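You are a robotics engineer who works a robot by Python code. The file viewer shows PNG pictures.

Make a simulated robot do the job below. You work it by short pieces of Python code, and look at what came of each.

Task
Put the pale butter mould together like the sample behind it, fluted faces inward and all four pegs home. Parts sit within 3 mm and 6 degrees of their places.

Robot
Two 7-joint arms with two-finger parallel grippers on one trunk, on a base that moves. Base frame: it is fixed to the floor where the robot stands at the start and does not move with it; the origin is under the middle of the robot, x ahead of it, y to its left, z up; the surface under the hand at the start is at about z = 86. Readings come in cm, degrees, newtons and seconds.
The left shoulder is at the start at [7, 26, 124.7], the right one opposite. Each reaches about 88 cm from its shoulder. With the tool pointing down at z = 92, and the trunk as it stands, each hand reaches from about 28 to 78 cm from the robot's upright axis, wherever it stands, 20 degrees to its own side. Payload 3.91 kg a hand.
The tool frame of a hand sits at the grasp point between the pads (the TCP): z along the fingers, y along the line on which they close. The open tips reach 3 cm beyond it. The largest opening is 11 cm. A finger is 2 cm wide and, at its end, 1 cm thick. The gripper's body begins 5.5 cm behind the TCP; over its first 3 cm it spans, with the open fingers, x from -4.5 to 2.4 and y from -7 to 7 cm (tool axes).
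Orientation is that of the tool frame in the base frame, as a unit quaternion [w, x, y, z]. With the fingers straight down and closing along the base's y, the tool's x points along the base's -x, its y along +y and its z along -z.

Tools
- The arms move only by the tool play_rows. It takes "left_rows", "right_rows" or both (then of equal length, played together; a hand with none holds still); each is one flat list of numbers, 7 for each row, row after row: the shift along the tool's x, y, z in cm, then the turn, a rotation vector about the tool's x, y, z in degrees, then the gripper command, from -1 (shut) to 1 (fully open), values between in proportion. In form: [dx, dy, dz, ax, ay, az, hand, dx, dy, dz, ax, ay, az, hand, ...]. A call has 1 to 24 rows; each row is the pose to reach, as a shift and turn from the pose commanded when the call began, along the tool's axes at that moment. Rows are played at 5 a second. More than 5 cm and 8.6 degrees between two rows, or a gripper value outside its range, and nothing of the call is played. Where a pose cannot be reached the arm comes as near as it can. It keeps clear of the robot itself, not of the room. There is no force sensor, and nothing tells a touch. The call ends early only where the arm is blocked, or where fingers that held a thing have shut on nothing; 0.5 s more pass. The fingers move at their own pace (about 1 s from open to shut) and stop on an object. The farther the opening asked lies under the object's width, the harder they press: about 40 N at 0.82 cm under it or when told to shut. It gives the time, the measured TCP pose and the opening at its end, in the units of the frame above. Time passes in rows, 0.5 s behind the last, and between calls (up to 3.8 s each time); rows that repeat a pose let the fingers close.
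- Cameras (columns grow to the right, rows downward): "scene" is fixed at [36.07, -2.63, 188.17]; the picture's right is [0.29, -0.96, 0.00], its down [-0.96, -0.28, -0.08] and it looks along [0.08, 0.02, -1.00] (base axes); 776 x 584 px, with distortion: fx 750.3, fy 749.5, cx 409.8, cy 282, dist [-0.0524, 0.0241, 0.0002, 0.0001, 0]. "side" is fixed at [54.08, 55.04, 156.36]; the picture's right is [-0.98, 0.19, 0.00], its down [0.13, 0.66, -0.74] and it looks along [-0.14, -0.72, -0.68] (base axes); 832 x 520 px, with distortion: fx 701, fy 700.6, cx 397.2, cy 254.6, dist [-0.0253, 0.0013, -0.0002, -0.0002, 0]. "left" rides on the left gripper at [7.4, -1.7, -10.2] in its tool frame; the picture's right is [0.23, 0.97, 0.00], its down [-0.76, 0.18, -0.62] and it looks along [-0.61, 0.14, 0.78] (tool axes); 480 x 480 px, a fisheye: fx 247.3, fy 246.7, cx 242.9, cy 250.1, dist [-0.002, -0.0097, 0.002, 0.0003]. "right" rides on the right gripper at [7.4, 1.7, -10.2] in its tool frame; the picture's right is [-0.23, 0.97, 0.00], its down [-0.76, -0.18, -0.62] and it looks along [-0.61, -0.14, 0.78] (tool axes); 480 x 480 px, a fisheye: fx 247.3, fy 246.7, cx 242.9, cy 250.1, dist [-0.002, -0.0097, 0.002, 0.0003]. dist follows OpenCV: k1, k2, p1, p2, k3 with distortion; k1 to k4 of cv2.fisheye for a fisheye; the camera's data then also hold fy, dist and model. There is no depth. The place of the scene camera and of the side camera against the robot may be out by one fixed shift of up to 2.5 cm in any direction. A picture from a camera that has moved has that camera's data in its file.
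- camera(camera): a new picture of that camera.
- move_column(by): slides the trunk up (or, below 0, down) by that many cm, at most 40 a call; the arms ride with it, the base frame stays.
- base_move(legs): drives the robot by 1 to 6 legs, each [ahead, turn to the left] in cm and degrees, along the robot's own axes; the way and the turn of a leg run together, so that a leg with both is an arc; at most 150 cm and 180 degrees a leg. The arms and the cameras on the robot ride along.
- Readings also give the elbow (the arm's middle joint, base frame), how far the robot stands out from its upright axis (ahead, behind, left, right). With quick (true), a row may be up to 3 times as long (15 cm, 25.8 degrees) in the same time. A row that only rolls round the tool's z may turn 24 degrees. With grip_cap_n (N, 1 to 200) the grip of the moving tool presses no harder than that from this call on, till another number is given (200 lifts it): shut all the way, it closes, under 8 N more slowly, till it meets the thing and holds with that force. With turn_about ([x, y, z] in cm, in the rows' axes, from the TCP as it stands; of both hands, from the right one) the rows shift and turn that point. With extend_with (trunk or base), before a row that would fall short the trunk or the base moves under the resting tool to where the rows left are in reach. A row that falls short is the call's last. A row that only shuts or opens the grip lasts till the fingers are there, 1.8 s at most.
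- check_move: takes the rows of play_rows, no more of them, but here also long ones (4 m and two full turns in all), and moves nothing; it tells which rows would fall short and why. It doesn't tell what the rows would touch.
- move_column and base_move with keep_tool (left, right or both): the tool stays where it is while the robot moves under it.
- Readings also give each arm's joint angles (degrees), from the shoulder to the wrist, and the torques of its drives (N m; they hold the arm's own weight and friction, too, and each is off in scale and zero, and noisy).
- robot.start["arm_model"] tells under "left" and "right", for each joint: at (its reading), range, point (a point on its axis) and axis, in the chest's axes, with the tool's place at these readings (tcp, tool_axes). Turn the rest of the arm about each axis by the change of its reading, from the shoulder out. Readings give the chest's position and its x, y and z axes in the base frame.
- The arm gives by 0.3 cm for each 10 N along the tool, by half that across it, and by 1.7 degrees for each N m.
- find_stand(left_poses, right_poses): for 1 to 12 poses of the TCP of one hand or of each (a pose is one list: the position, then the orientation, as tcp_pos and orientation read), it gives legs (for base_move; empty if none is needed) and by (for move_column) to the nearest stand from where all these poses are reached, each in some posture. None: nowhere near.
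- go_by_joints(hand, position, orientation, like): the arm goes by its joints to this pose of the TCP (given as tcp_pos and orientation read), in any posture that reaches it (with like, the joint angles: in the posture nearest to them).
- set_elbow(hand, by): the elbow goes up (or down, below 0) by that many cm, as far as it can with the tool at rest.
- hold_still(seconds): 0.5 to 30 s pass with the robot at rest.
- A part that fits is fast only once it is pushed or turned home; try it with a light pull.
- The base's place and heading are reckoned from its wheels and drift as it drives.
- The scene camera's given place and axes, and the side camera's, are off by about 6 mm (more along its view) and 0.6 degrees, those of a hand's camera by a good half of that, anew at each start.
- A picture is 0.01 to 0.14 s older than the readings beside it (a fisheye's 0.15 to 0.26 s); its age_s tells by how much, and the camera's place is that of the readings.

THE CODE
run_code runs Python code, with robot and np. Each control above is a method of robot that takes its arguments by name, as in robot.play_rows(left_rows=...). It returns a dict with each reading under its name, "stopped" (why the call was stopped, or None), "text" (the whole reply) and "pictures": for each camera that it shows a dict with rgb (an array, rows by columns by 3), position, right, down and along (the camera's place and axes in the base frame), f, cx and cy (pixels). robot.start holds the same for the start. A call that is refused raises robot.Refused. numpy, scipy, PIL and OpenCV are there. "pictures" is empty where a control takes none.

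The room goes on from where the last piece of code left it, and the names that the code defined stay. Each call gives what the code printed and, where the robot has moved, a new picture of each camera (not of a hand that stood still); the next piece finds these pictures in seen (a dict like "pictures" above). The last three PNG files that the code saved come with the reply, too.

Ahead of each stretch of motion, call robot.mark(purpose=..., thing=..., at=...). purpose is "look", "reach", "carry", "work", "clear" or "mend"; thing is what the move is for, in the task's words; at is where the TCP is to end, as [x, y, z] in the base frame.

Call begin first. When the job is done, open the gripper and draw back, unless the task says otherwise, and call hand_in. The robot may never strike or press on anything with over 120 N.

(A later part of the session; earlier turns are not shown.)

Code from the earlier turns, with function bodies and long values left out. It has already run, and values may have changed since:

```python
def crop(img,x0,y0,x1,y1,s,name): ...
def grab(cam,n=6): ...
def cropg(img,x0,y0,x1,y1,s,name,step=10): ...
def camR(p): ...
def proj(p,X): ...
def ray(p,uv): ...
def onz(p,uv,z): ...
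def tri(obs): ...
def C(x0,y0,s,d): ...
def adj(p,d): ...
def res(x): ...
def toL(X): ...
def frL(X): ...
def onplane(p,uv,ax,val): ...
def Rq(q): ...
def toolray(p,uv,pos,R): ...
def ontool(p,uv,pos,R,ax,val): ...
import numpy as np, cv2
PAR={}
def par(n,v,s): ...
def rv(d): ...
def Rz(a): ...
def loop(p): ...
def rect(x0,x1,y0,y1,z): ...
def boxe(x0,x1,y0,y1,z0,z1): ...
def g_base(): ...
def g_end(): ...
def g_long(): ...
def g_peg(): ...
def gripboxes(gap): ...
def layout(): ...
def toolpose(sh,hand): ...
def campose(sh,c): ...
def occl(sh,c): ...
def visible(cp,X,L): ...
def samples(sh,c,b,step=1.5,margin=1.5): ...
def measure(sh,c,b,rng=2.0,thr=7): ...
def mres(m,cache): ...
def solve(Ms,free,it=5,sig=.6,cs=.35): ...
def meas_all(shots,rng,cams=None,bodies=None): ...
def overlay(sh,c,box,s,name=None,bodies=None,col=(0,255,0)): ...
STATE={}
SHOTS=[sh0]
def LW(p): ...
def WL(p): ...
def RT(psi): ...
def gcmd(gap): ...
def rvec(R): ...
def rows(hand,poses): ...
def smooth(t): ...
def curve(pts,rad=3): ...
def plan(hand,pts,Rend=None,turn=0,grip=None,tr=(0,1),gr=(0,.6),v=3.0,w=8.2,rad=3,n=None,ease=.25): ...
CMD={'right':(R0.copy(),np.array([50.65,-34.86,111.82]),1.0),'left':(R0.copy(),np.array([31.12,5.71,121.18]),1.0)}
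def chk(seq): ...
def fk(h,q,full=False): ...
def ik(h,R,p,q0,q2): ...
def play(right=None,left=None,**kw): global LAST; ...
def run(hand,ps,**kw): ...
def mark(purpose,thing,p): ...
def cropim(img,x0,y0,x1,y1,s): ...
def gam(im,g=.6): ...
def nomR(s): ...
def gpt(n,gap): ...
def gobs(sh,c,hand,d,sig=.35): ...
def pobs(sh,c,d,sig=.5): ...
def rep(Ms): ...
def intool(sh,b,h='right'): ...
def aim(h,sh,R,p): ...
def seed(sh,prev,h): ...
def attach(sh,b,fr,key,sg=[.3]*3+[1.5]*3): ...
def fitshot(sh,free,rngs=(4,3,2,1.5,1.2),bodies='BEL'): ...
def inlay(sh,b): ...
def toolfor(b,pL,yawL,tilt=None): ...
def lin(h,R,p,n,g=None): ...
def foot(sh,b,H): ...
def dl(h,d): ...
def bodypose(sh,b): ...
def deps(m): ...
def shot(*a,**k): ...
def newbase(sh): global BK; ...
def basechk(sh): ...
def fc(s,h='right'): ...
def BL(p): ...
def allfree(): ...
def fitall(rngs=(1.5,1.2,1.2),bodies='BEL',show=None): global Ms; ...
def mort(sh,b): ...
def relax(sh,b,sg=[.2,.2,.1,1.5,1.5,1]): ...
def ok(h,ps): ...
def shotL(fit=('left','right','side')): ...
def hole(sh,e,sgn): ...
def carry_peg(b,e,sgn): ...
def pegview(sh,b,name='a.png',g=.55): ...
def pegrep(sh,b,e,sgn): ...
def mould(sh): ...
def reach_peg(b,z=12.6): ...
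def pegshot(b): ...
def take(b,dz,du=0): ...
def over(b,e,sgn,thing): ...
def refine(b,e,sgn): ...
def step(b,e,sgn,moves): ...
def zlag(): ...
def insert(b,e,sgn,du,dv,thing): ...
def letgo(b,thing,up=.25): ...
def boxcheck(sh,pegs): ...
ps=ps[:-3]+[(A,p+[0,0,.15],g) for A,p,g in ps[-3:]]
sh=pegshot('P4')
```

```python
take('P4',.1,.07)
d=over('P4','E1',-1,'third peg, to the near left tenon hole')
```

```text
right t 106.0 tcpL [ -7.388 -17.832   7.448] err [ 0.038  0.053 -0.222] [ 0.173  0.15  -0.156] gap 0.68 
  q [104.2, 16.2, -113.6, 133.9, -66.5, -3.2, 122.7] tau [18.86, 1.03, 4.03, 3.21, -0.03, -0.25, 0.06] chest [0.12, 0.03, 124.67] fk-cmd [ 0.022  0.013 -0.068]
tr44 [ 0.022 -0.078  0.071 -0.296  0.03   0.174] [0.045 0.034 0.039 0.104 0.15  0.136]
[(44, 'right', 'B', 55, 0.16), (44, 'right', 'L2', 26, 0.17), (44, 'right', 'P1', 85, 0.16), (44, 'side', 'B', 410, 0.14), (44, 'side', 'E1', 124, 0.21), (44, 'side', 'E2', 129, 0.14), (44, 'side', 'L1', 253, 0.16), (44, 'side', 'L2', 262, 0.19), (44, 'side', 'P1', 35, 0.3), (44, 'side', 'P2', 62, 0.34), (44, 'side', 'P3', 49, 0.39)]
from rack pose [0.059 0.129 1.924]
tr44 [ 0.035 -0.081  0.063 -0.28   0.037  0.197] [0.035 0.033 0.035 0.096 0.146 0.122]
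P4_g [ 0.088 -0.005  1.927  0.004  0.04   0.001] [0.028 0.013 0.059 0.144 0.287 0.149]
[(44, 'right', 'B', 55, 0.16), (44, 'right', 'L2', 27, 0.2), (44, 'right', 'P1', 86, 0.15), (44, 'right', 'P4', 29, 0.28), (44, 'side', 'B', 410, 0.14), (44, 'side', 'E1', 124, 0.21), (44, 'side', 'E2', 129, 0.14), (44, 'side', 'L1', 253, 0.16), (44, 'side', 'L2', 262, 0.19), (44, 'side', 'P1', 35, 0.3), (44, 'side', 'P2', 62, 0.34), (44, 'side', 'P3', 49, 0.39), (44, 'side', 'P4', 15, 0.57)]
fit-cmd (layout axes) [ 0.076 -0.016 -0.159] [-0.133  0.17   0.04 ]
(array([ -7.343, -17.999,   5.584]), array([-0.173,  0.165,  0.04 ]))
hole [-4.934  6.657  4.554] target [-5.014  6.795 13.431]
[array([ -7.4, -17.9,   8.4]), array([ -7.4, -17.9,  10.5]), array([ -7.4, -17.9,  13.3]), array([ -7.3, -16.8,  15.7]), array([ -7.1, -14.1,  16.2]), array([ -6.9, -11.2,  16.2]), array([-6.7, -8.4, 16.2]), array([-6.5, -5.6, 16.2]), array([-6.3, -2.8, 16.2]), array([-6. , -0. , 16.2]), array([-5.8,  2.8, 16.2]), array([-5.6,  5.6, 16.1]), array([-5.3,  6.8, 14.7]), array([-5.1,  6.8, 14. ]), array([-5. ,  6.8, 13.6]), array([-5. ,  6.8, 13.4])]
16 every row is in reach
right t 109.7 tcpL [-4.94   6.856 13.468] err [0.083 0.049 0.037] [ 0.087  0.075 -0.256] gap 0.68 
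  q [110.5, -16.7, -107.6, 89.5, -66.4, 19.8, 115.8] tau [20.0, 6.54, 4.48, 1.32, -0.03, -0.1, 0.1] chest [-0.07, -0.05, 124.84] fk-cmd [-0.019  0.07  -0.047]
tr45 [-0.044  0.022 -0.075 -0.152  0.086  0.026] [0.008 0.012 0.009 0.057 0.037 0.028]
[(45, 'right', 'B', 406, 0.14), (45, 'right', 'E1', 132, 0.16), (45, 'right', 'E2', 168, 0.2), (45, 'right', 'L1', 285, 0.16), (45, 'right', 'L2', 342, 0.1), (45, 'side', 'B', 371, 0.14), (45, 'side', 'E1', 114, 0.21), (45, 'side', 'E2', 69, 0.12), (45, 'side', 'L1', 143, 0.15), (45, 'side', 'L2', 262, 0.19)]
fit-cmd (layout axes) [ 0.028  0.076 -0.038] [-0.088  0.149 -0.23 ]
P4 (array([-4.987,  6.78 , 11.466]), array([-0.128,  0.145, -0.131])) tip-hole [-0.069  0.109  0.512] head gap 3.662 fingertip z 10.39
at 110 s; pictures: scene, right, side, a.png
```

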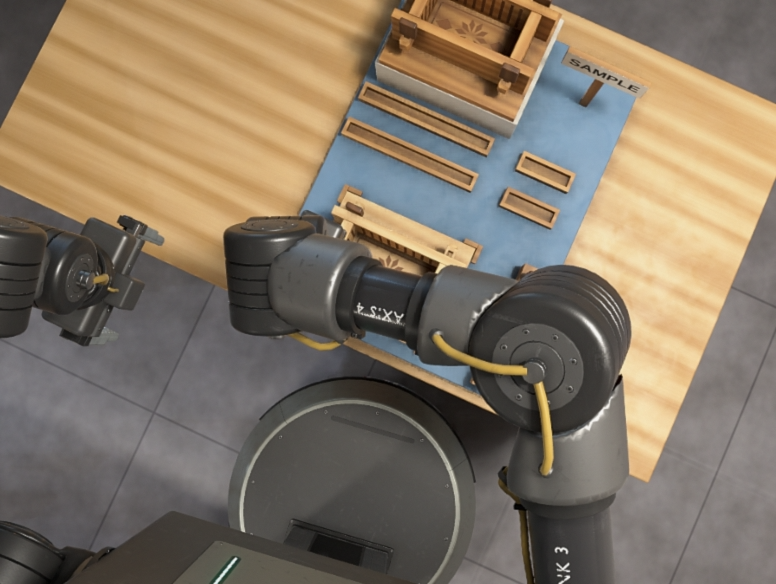

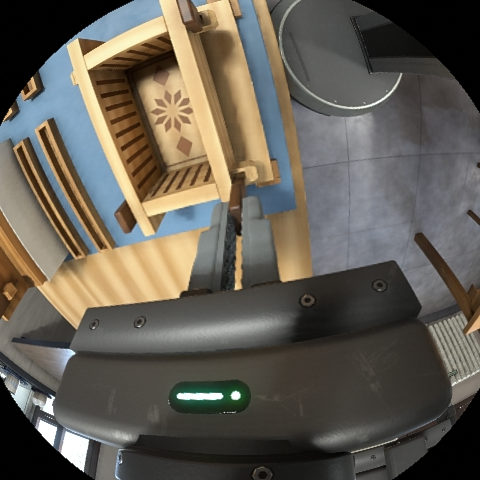

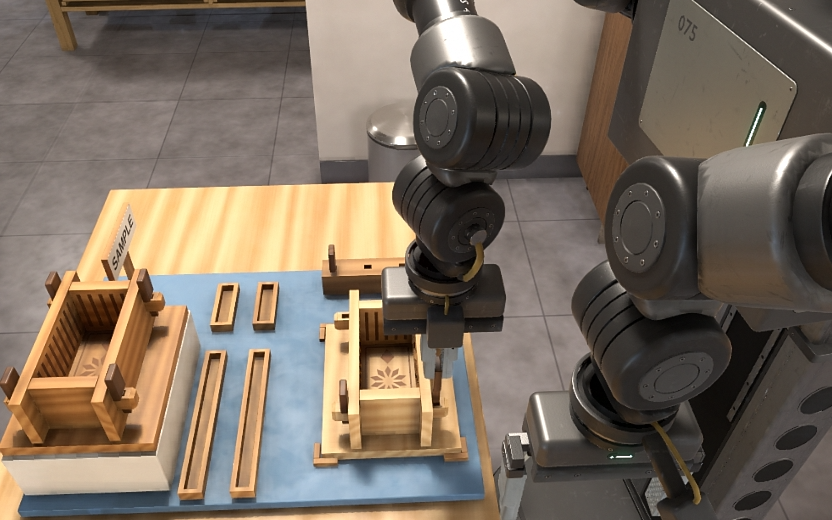

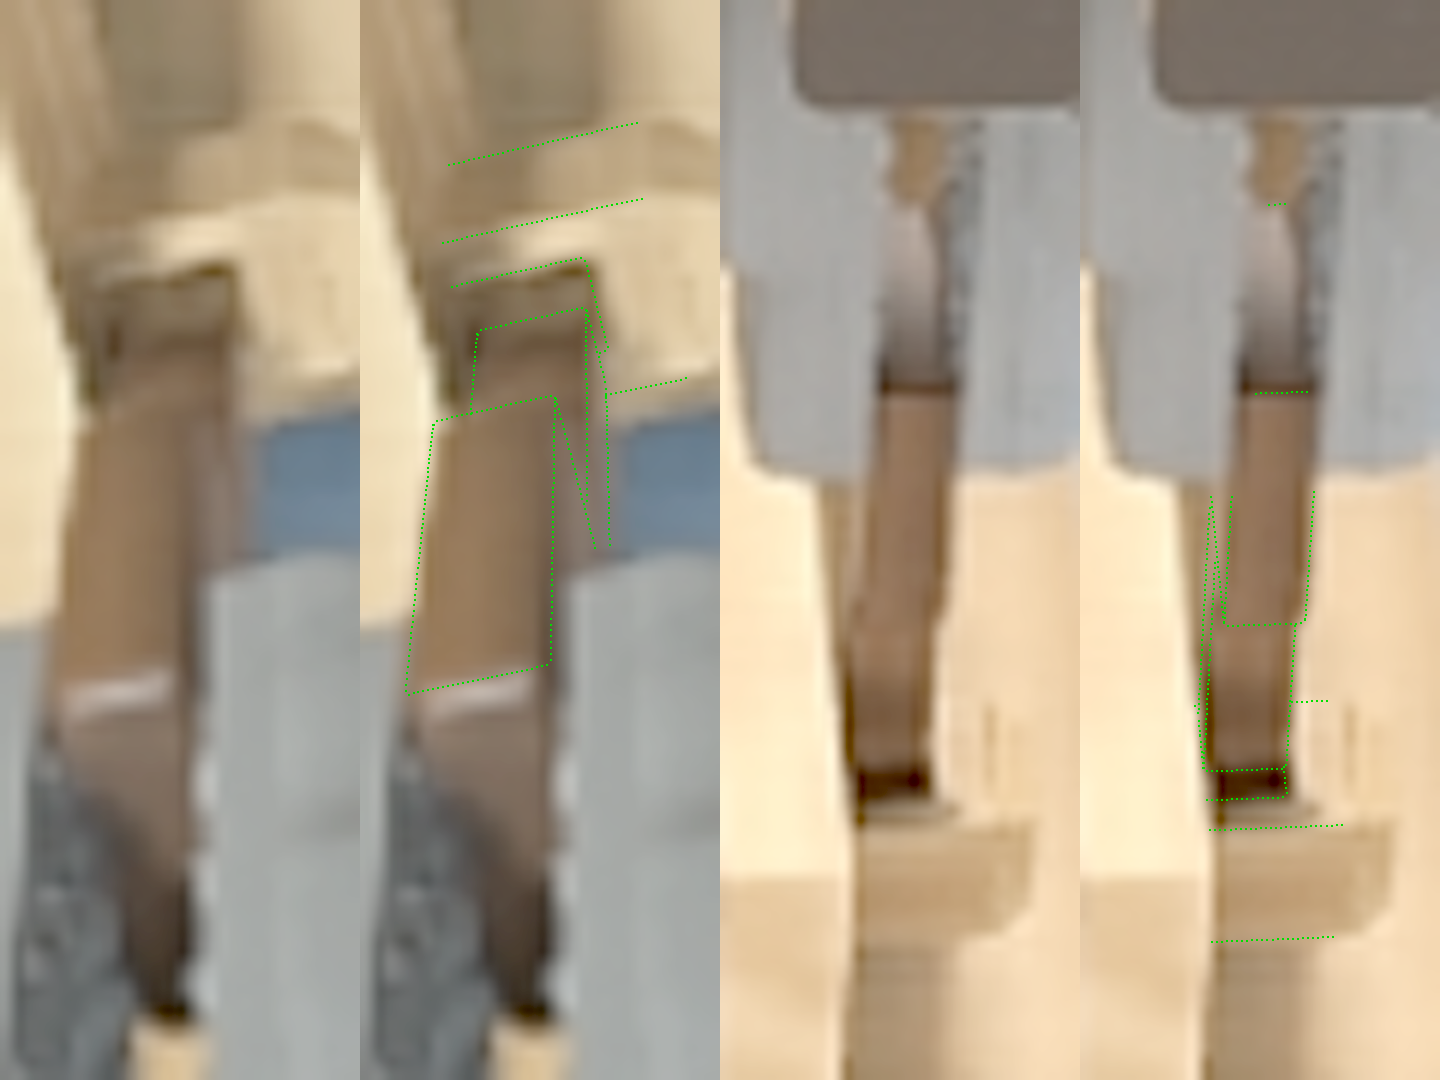

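```python
def insert(b,e,sgn,du,dv,thing):
    mark('work',thing,CMD['right'][1]-[0,0,3.4]); z0=zlag()
    d=step(b,e,sgn,[[du,dv,-z] for z in(.08,.3,.6,1.0)])
    if zlag()-z0>.22 or d[2]>-.45: print('not entered'); return d
    gap=d[2]+PAR['sP'][5]-PAR['sP'][2]-.05; du,dv=np.clip(-d[:2]*.5,-.03,.03)
    return step(b,e,sgn,[[du,dv,-z] for z in(.35,gap*.4,gap*.65,gap-.35,gap-.1,gap+.01)])
d=step('P4','E1',-1,[[0,-.075,-.12],[0,-.075,-.3]])
if abs(d[0]+.03)<.08 and abs(d[1])<.06:
    d=insert('P4','E1',-1,-(d[0]+.03)*.6,-d[1]*.5,'third peg, push it home in the near left tenon')
```

```text
right t 110.4 tcpL [-4.866  6.766 13.228] err [0.153 0.023 0.097] [ 0.173  0.15  -0.256] gap 0.68 
  q [110.2, -16.6, -107.8, 89.6, -66.3, 19.5, 115.8] tau [19.0, 5.46, 4.27, 0.9, 0.08, -0.37, 0.07] chest [-0.07, -0.04, 124.84] fk-cmd [ 0.029  0.038 -0.007]
tr46 [-0.156 -0.028  0.068 -0.212 -0.008  0.029] [0.008 0.012 0.009 0.057 0.037 0.028]
[(46, 'right', 'B', 402, 0.13), (46, 'right', 'E1', 136, 0.15), (46, 'right', 'E2', 165, 0.21), (46, 'right', 'L1', 282, 0.16), (46, 'right', 'L2', 345, 0.11), (46, 'side', 'B', 371, 0.14), (46, 'side', 'E1', 114, 0.21), (46, 'side', 'E2', 72, 0.13), (46, 'side', 'L1', 144, 0.14), (46, 'side', 'L2', 261, 0.18)]
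fit-cmd (layout axes) [-0.002 -0.005  0.165] [-0.059  0.135 -0.227]
P4 (array([-5.016,  6.625, 11.369]), array([-0.099,  0.131, -0.128])) tip-hole [-0.096 -0.043  0.415] head gap 3.565 fingertip z 10.3
right t 111.7 tcpL [-5.198  6.96  12.048] err [-0.189  0.248 -0.083] [ 0.087  0.075 -0.256] gap 0.68 
  q [109.9, -17.2, -109.4, 89.6, -64.6, 19.2, 116.4] tau [19.25, 6.59, 4.61, 1.42, 0.05, -0.29, 0.13] chest [0.0, -0.04, 124.55] fk-cmd [-0.106  0.138  0.047]
tr47 [ 0.198 -0.122  0.078 -0.087  0.046  0.089] [0.007 0.013 0.009 0.061 0.034 0.03 ]
[(47, 'right', 'B', 409, 0.17), (47, 'right', 'E1', 119, 0.98), (47, 'right', 'E2', 170, 0.24), (47, 'right', 'L1', 292, 0.12), (47, 'right', 'L2', 351, 0.15), (47, 'side', 'B', 353, 0.15), (47, 'side', 'E1', 112, 0.55), (47, 'side', 'E2', 56, 0.13), (47, 'side', 'L1', 130, 0.16), (47, 'side', 'L2', 262, 0.18)]
fit-cmd (layout axes) [-0.009  0.126 -0.005] [-0.018  0.12  -0.167]
P4 (array([-4.983,  6.78 , 10.199]), array([-0.058,  0.116, -0.068])) tip-hole [-0.061  0.116 -0.755] head gap 2.395 fingertip z 9.13
right t 113.3 tcpL [-4.969  6.71   9.888] err [-0.024  0.002  0.112] [ 0.248  0.063 -0.256] gap 0.68 
  q [107.3, -17.4, -111.0, 89.2, -63.8, 16.8, 115.9] tau [18.0, 5.87, 3.48, 1.73, -0.24, -0.38, 0.12] chest [-0.04, -0.04, 124.56] fk-cmd [0.004 0.005 0.19 ]
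tr48 [ 0.02   0.019 -0.059 -0.325  0.123  0.041] [0.006 0.009 0.008 0.051 0.029 0.027]
[(48, 'right', 'B', 444, 0.15), (48, 'right', 'E1', 114, 0.15), (48, 'right', 'E2', 117, 0.15), (48, 'right', 'L1', 292, 0.12), (48, 'right', 'L2', 339, 0.1), (48, 'side', 'B', 337, 0.15), (48, 'side', 'E1', 104, 0.24), (48, 'side', 'E2', 43, 0.15), (48, 'side', 'L1', 86, 0.15), (48, 'side', 'L2', 263, 0.19)]
fit-cmd (layout axes) [-0.007  0.02   0.053] [-0.103  0.172 -0.216]
P4 (array([-4.953,  6.64 ,  7.902]), array([-0.143,  0.168, -0.117])) tip-hole [-0.037 -0.033 -3.052] head gap 0.098 fingertip z 6.83
at 113 s; pictures: scene, right, side, a.png
```

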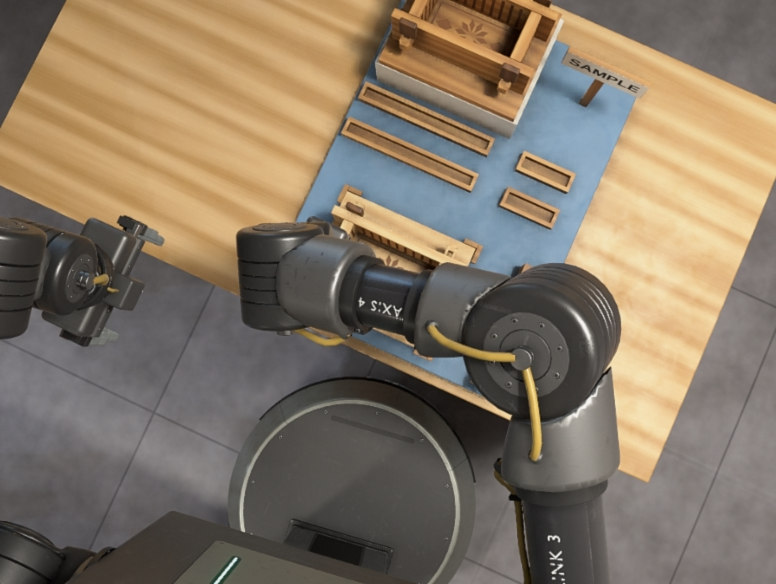

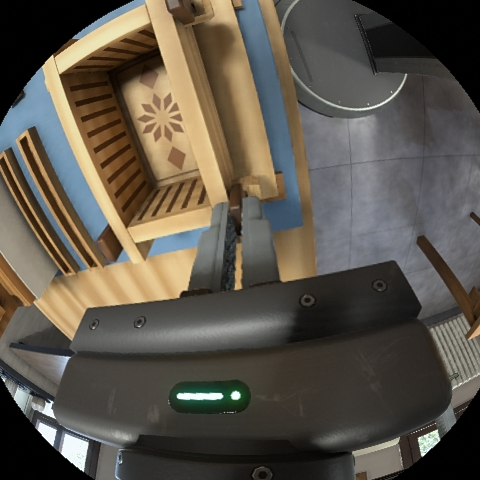

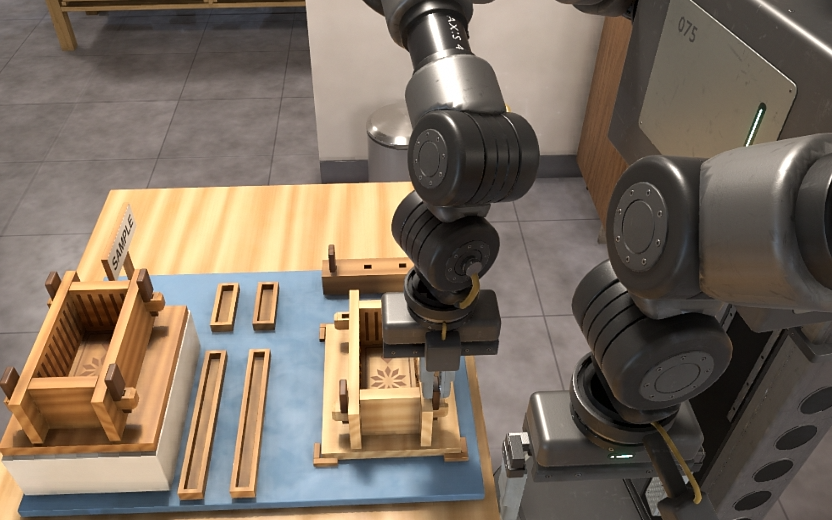

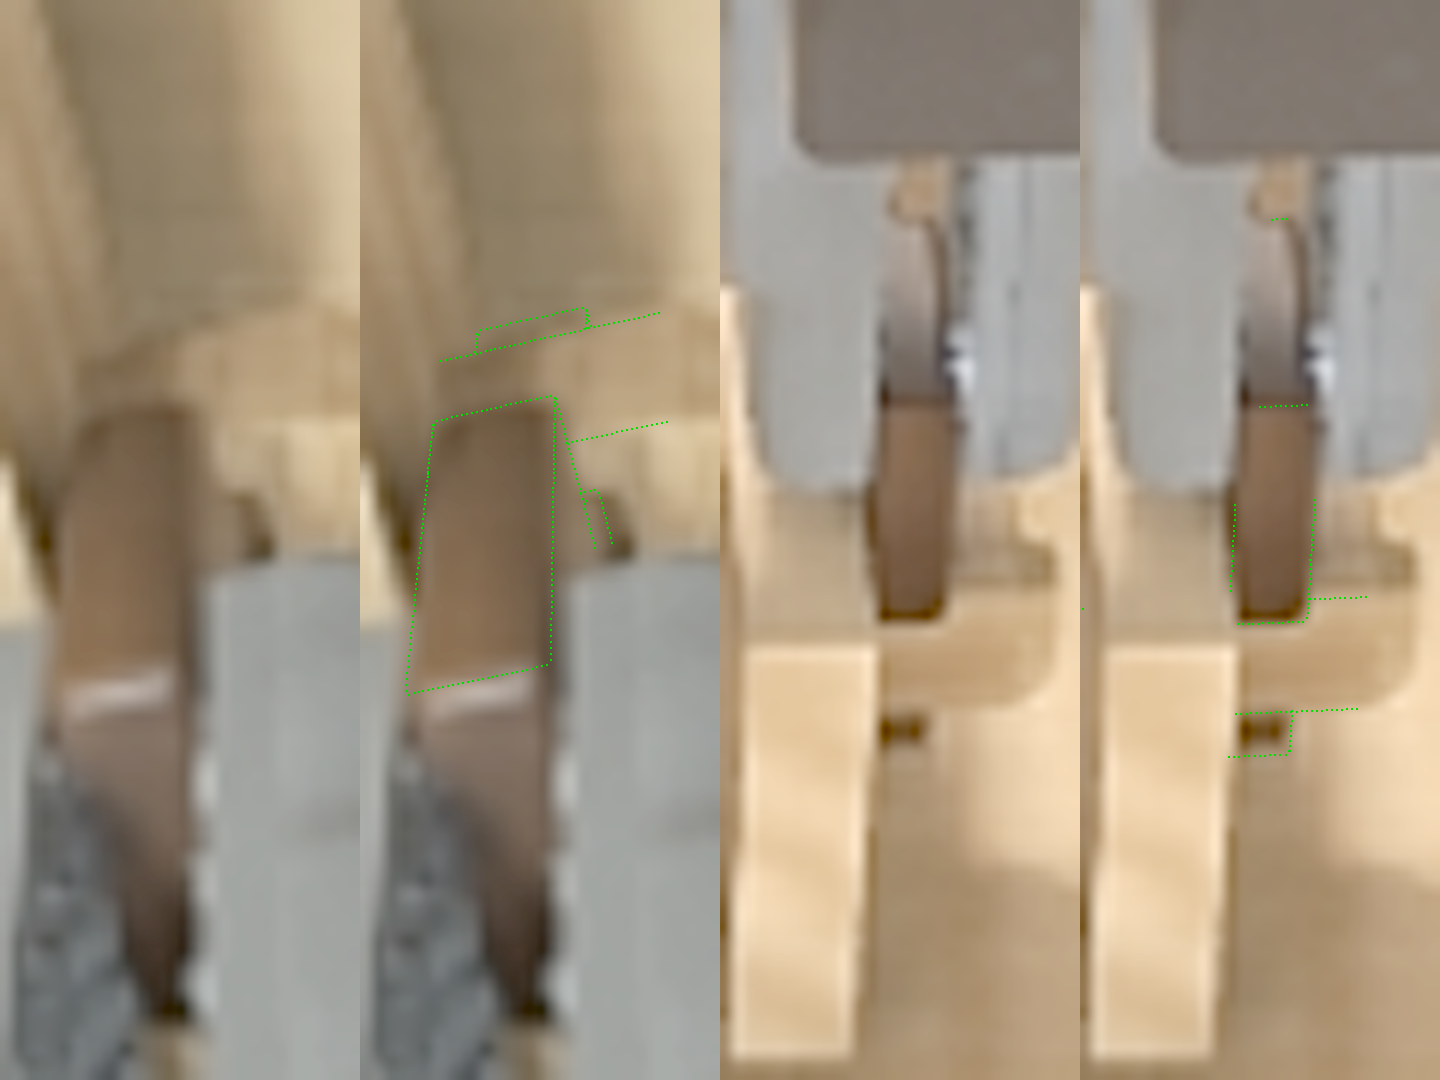

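```python
sh=SHOTS[-1]; old=sh['state']['P4']; attach(sh,'P4','L','P4_a',[.1,.1,.1,1,1,2]); sh['state']['P4']=old
R,p,g=CMD['right']; mark('clear','third peg',p+[0,0,2.5]); run('right',[(R,p,gcmd(2.4))])
ps,pg=reach_peg('P1',13); ps=ps[:-3]+[(A,p+[-.05,0,.25],g) for A,p,g in ps[-3:]]; print([np.round(WL(x[1]),1) for x in ps]); ok('right',ps)
mark('reach','fourth peg',ps[-1][1]); run('right',ps)
sh=pegshot('P1'); boxcheck(sh,['P3','P2','P4'])
```

```text
right t 113.9 tcpL [-5.004  6.604  9.628] err [-0.074 -0.098 -0.148] [ 0.248  0.063 -0.256] gap 2.37 
  q [107.1, -17.3, -111.1, 89.3, -63.7, 16.7, 115.9] tau [20.32, 4.84, 4.53, 1.21, -0.04, -0.09, 0.14] chest [0.03, -0.07, 124.55] fk-cmd [-0.031 -0.067  0.029]
[array([-4.9,  6.7, 10.5]), array([-4.8,  6.3, 12.5]), array([-3.6,  3.9, 13. ]), array([-2.4,  1.4, 12.9]), array([-1.2, -1.1, 12.9]), array([ 0. , -3.7, 12.9]), array([ 1.3, -6.2, 12.8]), array([ 2.5, -8.7, 12.8]), array([  3.7, -11.2,  12.8]), array([  4.9, -13.8,  12.8]), array([  6.1, -16.3,  12.7]), array([  6.9, -17.9,  10.9]), array([  6.9, -17.9,   8.8]), array([  6.8, -17.9,   8.4]), array([  6.8, -17.9,   7.8]), array([  6.8, -17.9,   7.7])]
16 every row is in reach
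right t 117.4 tcpL [  6.82  -18.019   7.568] err [-0.022 -0.072 -0.102] [ 0.248  0.063 -0.156] gap 2.37 
  q [107.2, 18.1, -122.0, 105.1, -60.4, 9.2, 93.2] tau [22.59, 0.23, 4.59, 2.1, 0.1, -0.3, 0.1] chest [0.03, -0.07, 124.54] fk-cmd [-0.026 -0.023  0.03 ]
tr49 [-0.068  0.072  0.036 -0.     0.074 -0.008] [0.023 0.042 0.046 0.154 0.124 0.103]
P1_0 [  6.875 -18.007   5.558  -0.012   0.122   0.823] [0.018 0.039 0.041 0.268 0.224 0.458]
[(49, 'right', 'B', 60, 0.16), (49, 'right', 'L1', 26, 0.11), (49, 'right', 'P1', 89, 0.23), (49, 'side', 'B', 412, 0.13), (49, 'side', 'E1', 109, 0.18), (49, 'side', 'E2', 125, 0.17), (49, 'side', 'L1', 250, 0.14), (49, 'side', 'L2', 259, 0.16), (49, 'side', 'P1', 38, 0.37), (49, 'side', 'P2', 62, 0.33), (49, 'side', 'P3', 50, 0.38), (49, 'side', 'P4', 49, 0.39)]
fit-cmd (layout axes) [-0.089 -0.013 -0.066] [ 0.225  0.172 -0.164]
(array([[-0.017, -1.   , -0.004],
       [-1.   ,  0.017,  0.001],
       [-0.001,  0.004, -1.   ]]), array([ 0.057, -0.139,  2.046]))
E1_49 [ 0.048  6.648  6.521  0.35  -0.006  0.143] [0.021 0.008 0.014 0.277 0.259 0.184]
E2_49 [-0.063 -6.681  6.549 -0.015 -0.197  0.057] [0.021 0.01  0.015 0.307 0.22  0.187]
L1_49 [-3.904  0.023  6.573 -0.165  0.022  0.02 ] [0.004 0.017 0.021 0.172 0.093 0.039]
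L2_49 [ 3.811 -0.004  6.573 -0.046  0.025 -0.156] [0.005 0.025 0.025 0.195 0.13  0.043]
B_s49 [-0.069 -0.005  0.124] [0.004 0.004 0.037]
P3_a [-4.872 -6.672  8.001 -0.181  1.331  1.03 ] [0.014 0.078 0.101 0.932 0.475 0.867]
P2_a [ 4.949  6.63   7.935 -0.24   0.954 -1.526] [0.014 0.036 0.054 0.522 0.441 0.77 ]
P4_a [-4.971  6.612  7.957  0.062 -0.155  0.997] [0.016 0.045 0.063 0.613 0.446 0.828]
[(49, 'right', 'B', 60, 0.15), (49, 'right', 'L1', 26, 0.09), (49, 'side', 'B', 412, 0.14), (49, 'side', 'E1', 109, 0.18), (49, 'side', 'E2', 134, 0.18), (49, 'side', 'L1', 256, 0.14), (49, 'side', 'L2', 238, 0.15), (49, 'side', 'P2', 62, 0.33), (49, 'side', 'P3', 44, 0.4), (49, 'side', 'P4', 49, 0.2), (49, 'scene', 'B', 537, 0.08), (49, 'scene', 'E1', 79, 0.11), (49, 'scene', 'E2', 99, 0.27), (49, 'scene', 'L1', 221, 0.2), (49, 'scene', 'L2', 207, 0.15), (49, 'scene', 'P2', 22, 0.09), (49, 'scene', 'P3', 24, 0.18), (49, 'scene', 'P4', 27, 0.59)]
E1 mortise [3.828 6.683 3.72 ] tenon [6.048 6.68  3.671] diff [-2.22   0.003  0.049] bottom z -0.018 gap to shoulder -0.049
E2 mortise [ 3.792 -6.696  3.731] tenon [ 5.947 -6.676  3.719] diff [-2.155 -0.02   0.012] bottom z -0.003 gap to shoulder 0.016
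E2 mortise [-3.902 -6.674  3.744] tenon [-6.053 -6.688  3.678] diff [2.151 0.013 0.067] bottom z 0.015 gap to shoulder 0.02
E1 mortise [-3.907  6.704  3.706] tenon [-5.952  6.65   3.67 ] diff [2.045 0.054 0.036] bottom z -0.038 gap to shoulder 0.126
at 117 s; pictures: scene, right, side, a.png, b.png
```

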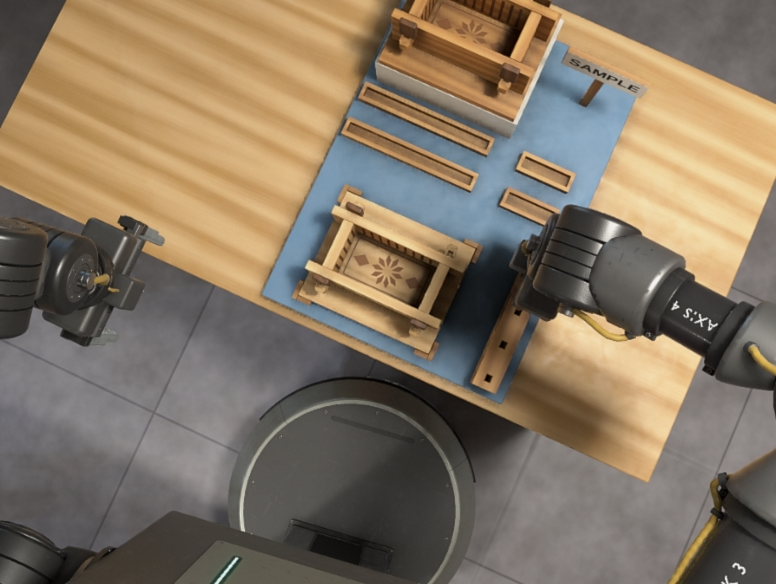

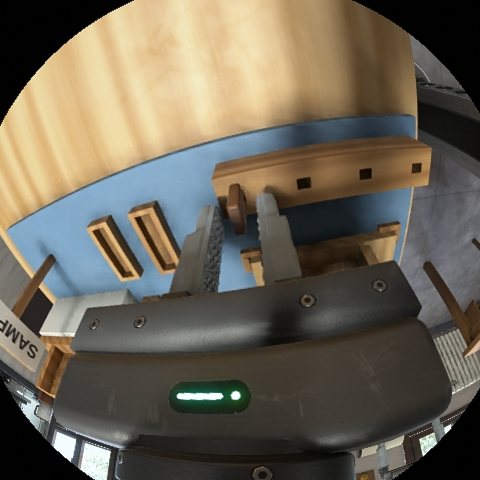

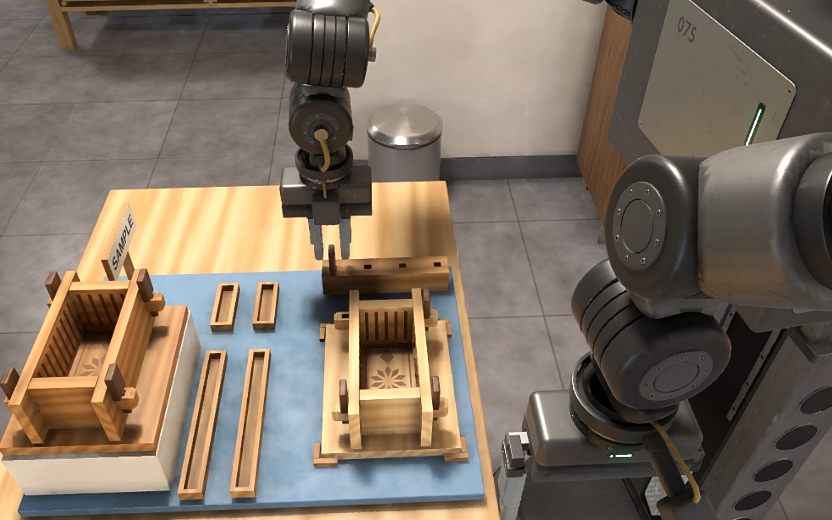

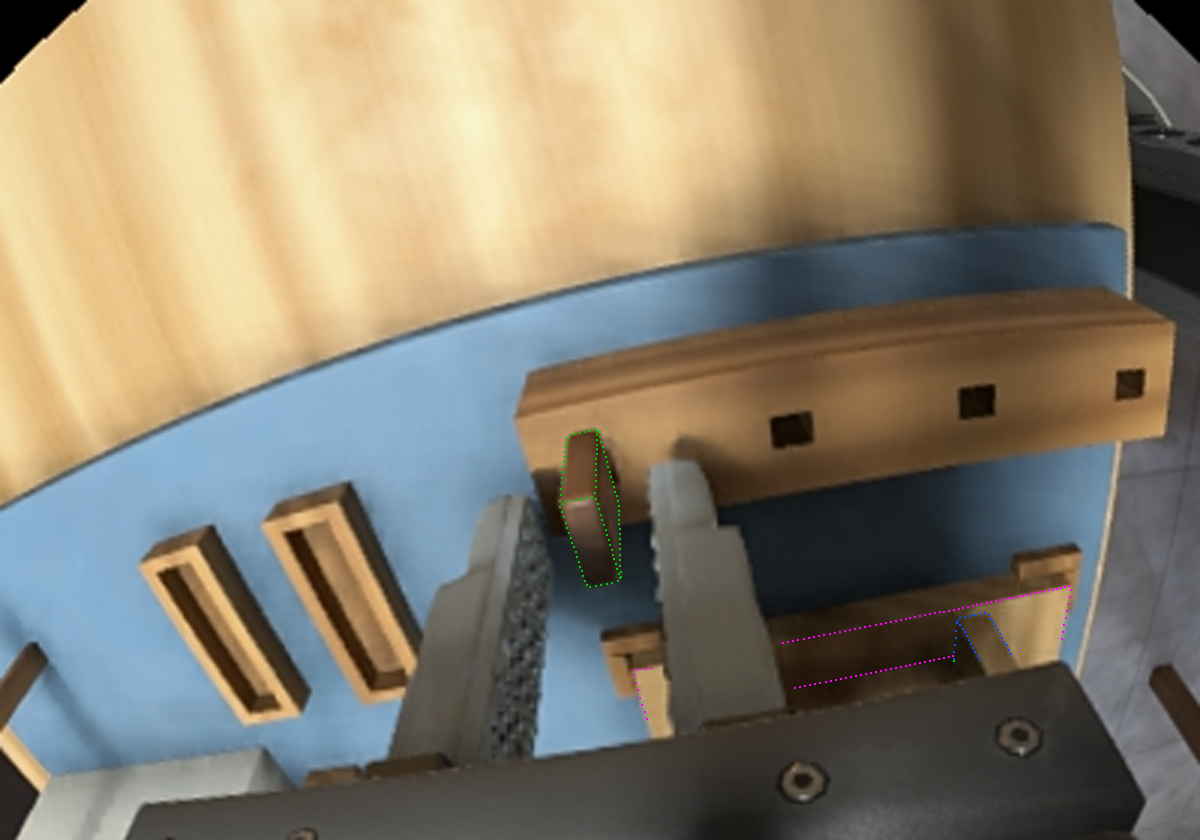

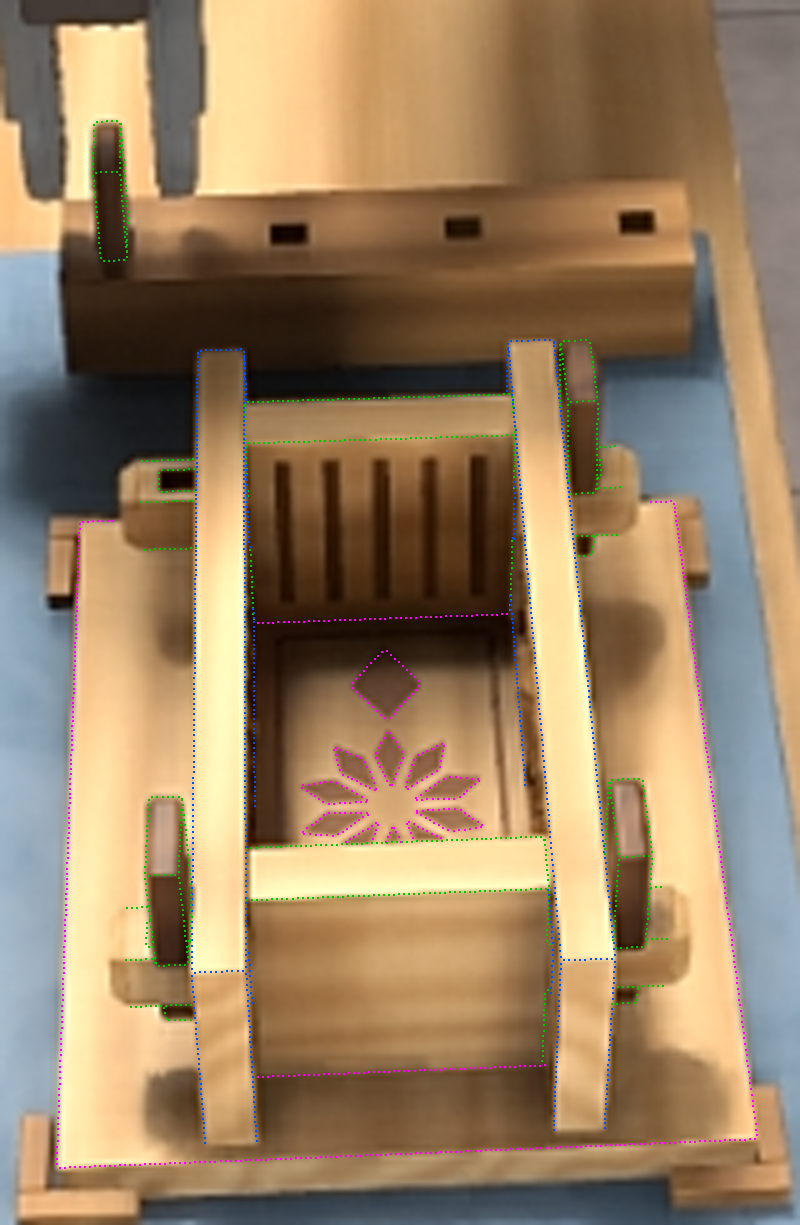

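```python
take('P1',-.03,.08)
d=over('P1','E2',1,'fourth peg, to the far right tenon hole')
```

```text
right t 118.3 tcpL [  6.866 -17.992   7.598] err [-0.051 -0.04  -0.042] [ 0.248  0.063 -0.156] gap 0.69 
  q [107.2, 18.1, -122.0, 104.9, -60.4, 9.3, 93.1] tau [22.41, 1.21, 4.51, 2.22, 0.01, -0.25, 0.15] chest [-0.01, -0.07, 124.54] fk-cmd [-0.014 -0.02   0.081]
tr50 [-0.002  0.095 -0.091 -0.034 -0.052 -0.029] [0.035 0.049 0.057 0.17  0.146 0.145]
[(50, 'right', 'B', 64, 0.16), (50, 'right', 'L1', 23, 0.06), (50, 'right', 'L2', 30, 0.27), (50, 'side', 'B', 406, 0.13), (50, 'side', 'E1', 109, 0.17), (50, 'side', 'E2', 130, 0.2), (50, 'side', 'L1', 254, 0.15), (50, 'side', 'L2', 249, 0.16), (50, 'side', 'P2', 62, 0.34), (50, 'side', 'P3', 45, 0.47), (50, 'side', 'P4', 49, 0.19)]
from rack pose [ 0.115 -0.026  1.949]
tr50 [ 0.019  0.099 -0.09  -0.028 -0.024  0.045] [0.029 0.045 0.05  0.168 0.141 0.125]
P1_g [ 0.119 -0.006  1.96  -0.016  0.091  0.005] [0.028 0.013 0.056 0.144 0.27  0.149]
[(50, 'right', 'B', 65, 0.18), (50, 'right', 'L1', 23, 0.05), (50, 'right', 'L2', 30, 0.23), (50, 'right', 'P1', 38, 0.47), (50, 'side', 'B', 406, 0.13), (50, 'side', 'E1', 109, 0.17), (50, 'side', 'E2', 130, 0.2), (50, 'side', 'L1', 254, 0.15), (50, 'side', 'L2', 249, 0.16), (50, 'side', 'P1', 14, 0.37), (50, 'side', 'P2', 62, 0.34), (50, 'side', 'P3', 45, 0.47), (50, 'side', 'P4', 49, 0.19)]
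fit-cmd (layout axes) [-0.041  0.054 -0.132] [ 0.212  0.071 -0.111]
(array([  6.874, -18.003,   5.547]), array([ 0.121,  0.087, -0.117]))
hole [ 4.914 -6.676  4.585] target [ 4.994 -6.507 13.495]
[array([  6.9, -17.9,   8.4]), array([  6.9, -17.9,  10.6]), array([  6.9, -17.9,  13.5]), array([  6.7, -16.6,  15.9]), array([  6.4, -13.7,  16.2]), array([  6. , -10.8,  16.2]), array([ 5.6, -7.9, 16.1]), array([ 5.2, -6.5, 14.8]), array([ 5.1, -6.5, 14.1]), array([ 5. , -6.5, 13.6]), array([ 5. , -6.5, 13.5])]
11 every row is in reach
right t 120.8 tcpL [ 4.977 -6.434 13.498] err [-0.007  0.075  0.003] [ 0.248  0.063 -0.256] gap 0.68 
  q [111.8, 3.2, -115.4, 96.5, -63.5, 19.0, 101.4] tau [22.58, 2.68, 4.38, 1.42, -0.02, -0.13, 0.05] chest [0.0, -0.03, 124.55] fk-cmd [0.035 0.059 0.156]
tr51 [ 0.048 -0.044 -0.061 -0.233  0.038 -0.004] [0.011 0.012 0.015 0.052 0.056 0.042]
[(51, 'right', 'B', 380, 0.12), (51, 'right', 'E2', 175, 0.22), (51, 'right', 'L1', 195, 0.16), (51, 'right', 'L2', 118, 0.31), (51, 'side', 'B', 385, 0.15), (51, 'side', 'E1', 112, 0.19), (51, 'side', 'E2', 122, 0.18), (51, 'side', 'L1', 247, 0.17), (51, 'side', 'L2', 243, 0.15)]
fit-cmd (layout axes) [ 0.036  0.036 -0.058] [ 0.     0.102 -0.26 ]
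P1 (array([ 5.032, -6.59 , 11.477]), array([-0.091,  0.119, -0.165])) tip-hole [0.105 0.076 0.492] head gap 3.642 fingertip z 10.44
at 121 s; pictures: scene, right, side, a.png
```

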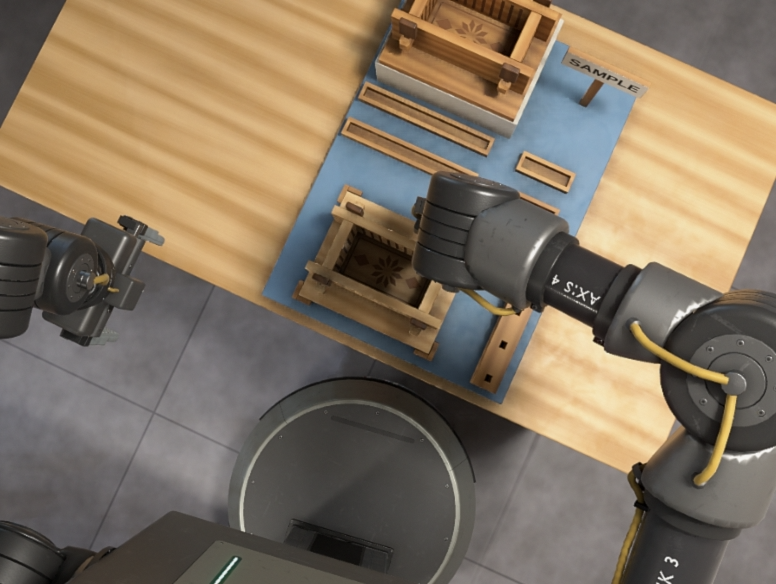

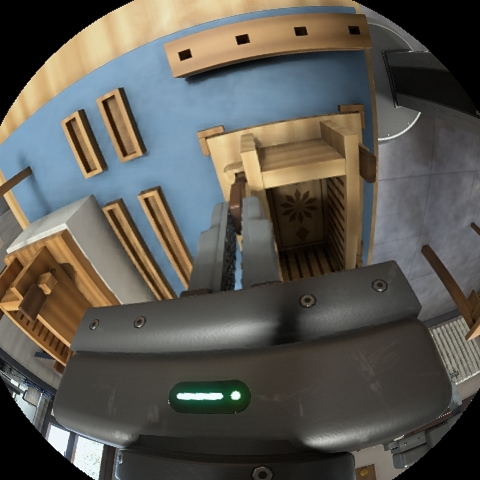

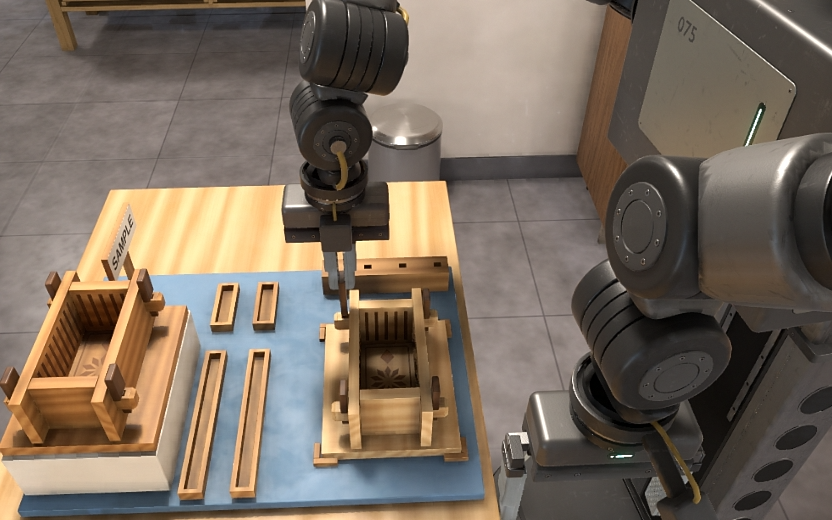

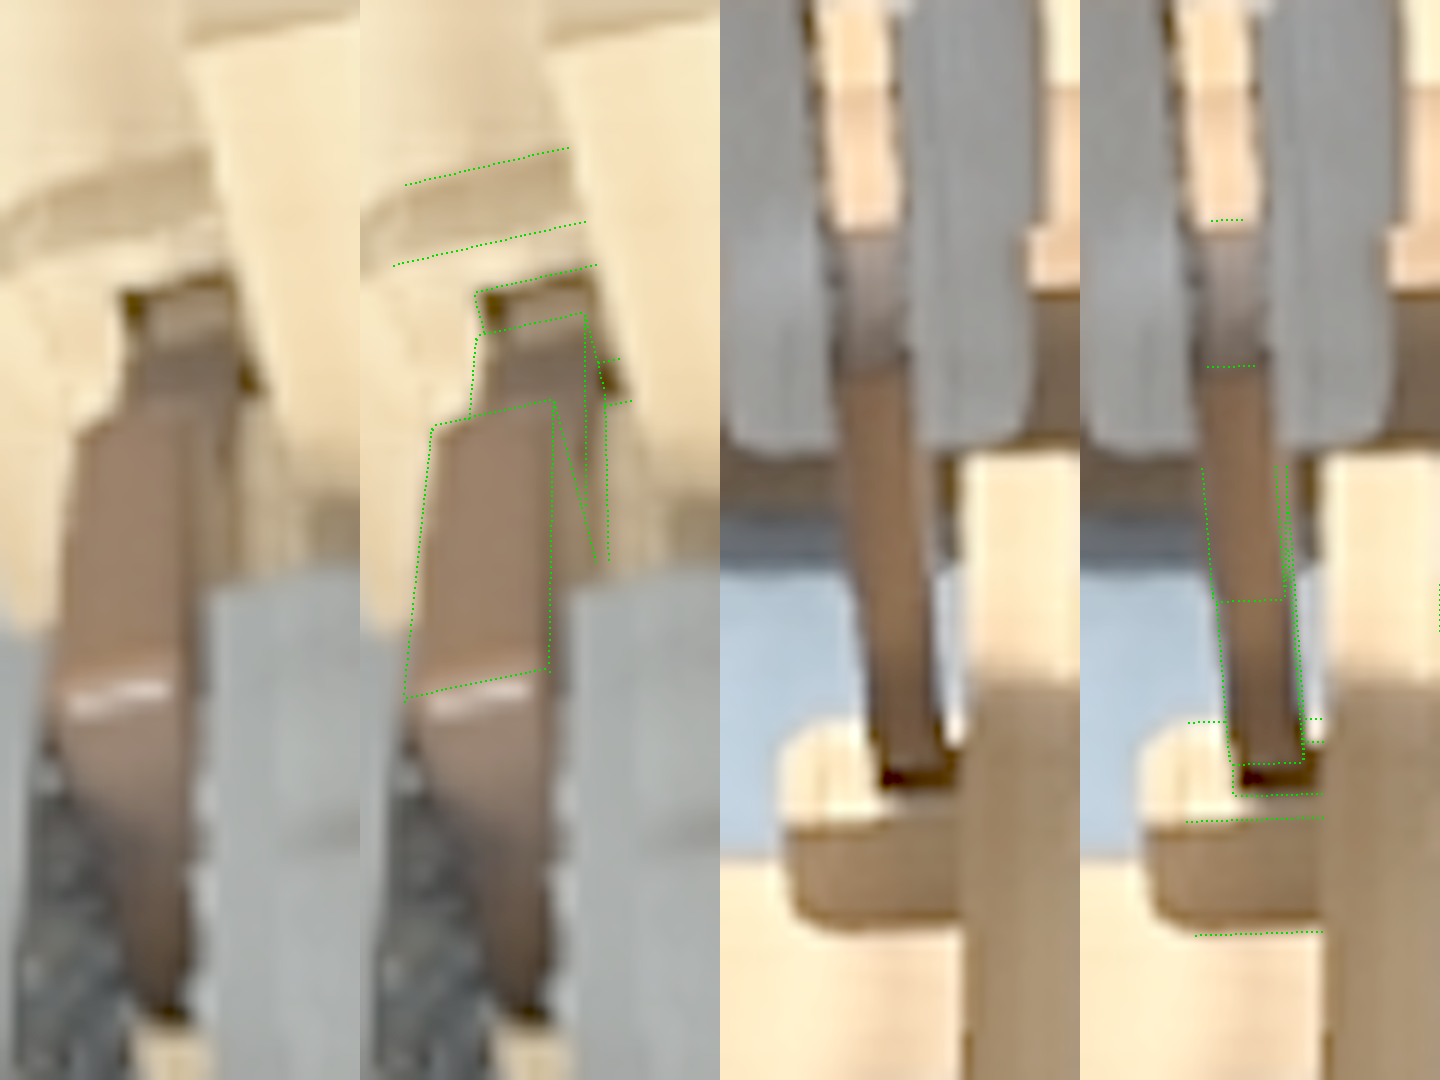

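```python
print(CMD['right'][1], WL(CMD['right'][1]), CMD['right'][2])
```

```text
[ 50.427  -4.075 102.367] [ 4.994 -6.507 13.495] -1.0
at 121 s; pictures: none, as the robot has not moved
```

```python
d=step('P1','E2',1,[[-.07,-.05,-.12],[-.07,-.05,-.3]]); print(d)
```

```text
right t 121.5 tcpL [ 4.992 -6.472 13.148] err [ 0.08   0.074 -0.047] [ 0.248  0.063 -0.256] gap 0.68 
  q [111.4, 3.4, -115.5, 96.9, -63.4, 18.5, 101.6] tau [22.39, 3.41, 4.34, 1.6, 0.12, -0.24, 0.1] chest [0.01, -0.05, 124.55] fk-cmd [-0.03  -0.055  0.073]
tr52 [-0.074 -0.041  0.008 -0.262  0.086  0.024] [0.011 0.012 0.015 0.052 0.057 0.042]
[(52, 'right', 'B', 372, 0.13), (52, 'right', 'E2', 171, 0.17), (52, 'right', 'L1', 185, 0.17), (52, 'right', 'L2', 113, 0.38), (52, 'side', 'B', 385, 0.15), (52, 'side', 'E1', 110, 0.19), (52, 'side', 'E2', 122, 0.21), (52, 'side', 'L1', 245, 0.18), (52, 'side', 'L2', 242, 0.17)]
fit-cmd (layout axes) [ 0.001  0.034 -0.039] [-0.036  0.145 -0.232]
P1 (array([ 4.925, -6.644, 11.196]), array([-0.127,  0.161, -0.137])) tip-hole [-0.007  0.018  0.211] head gap 3.361 fingertip z 10.16
[-0.007  0.018  0.211]
at 122 s; pictures: scene, right, side, a.png
```

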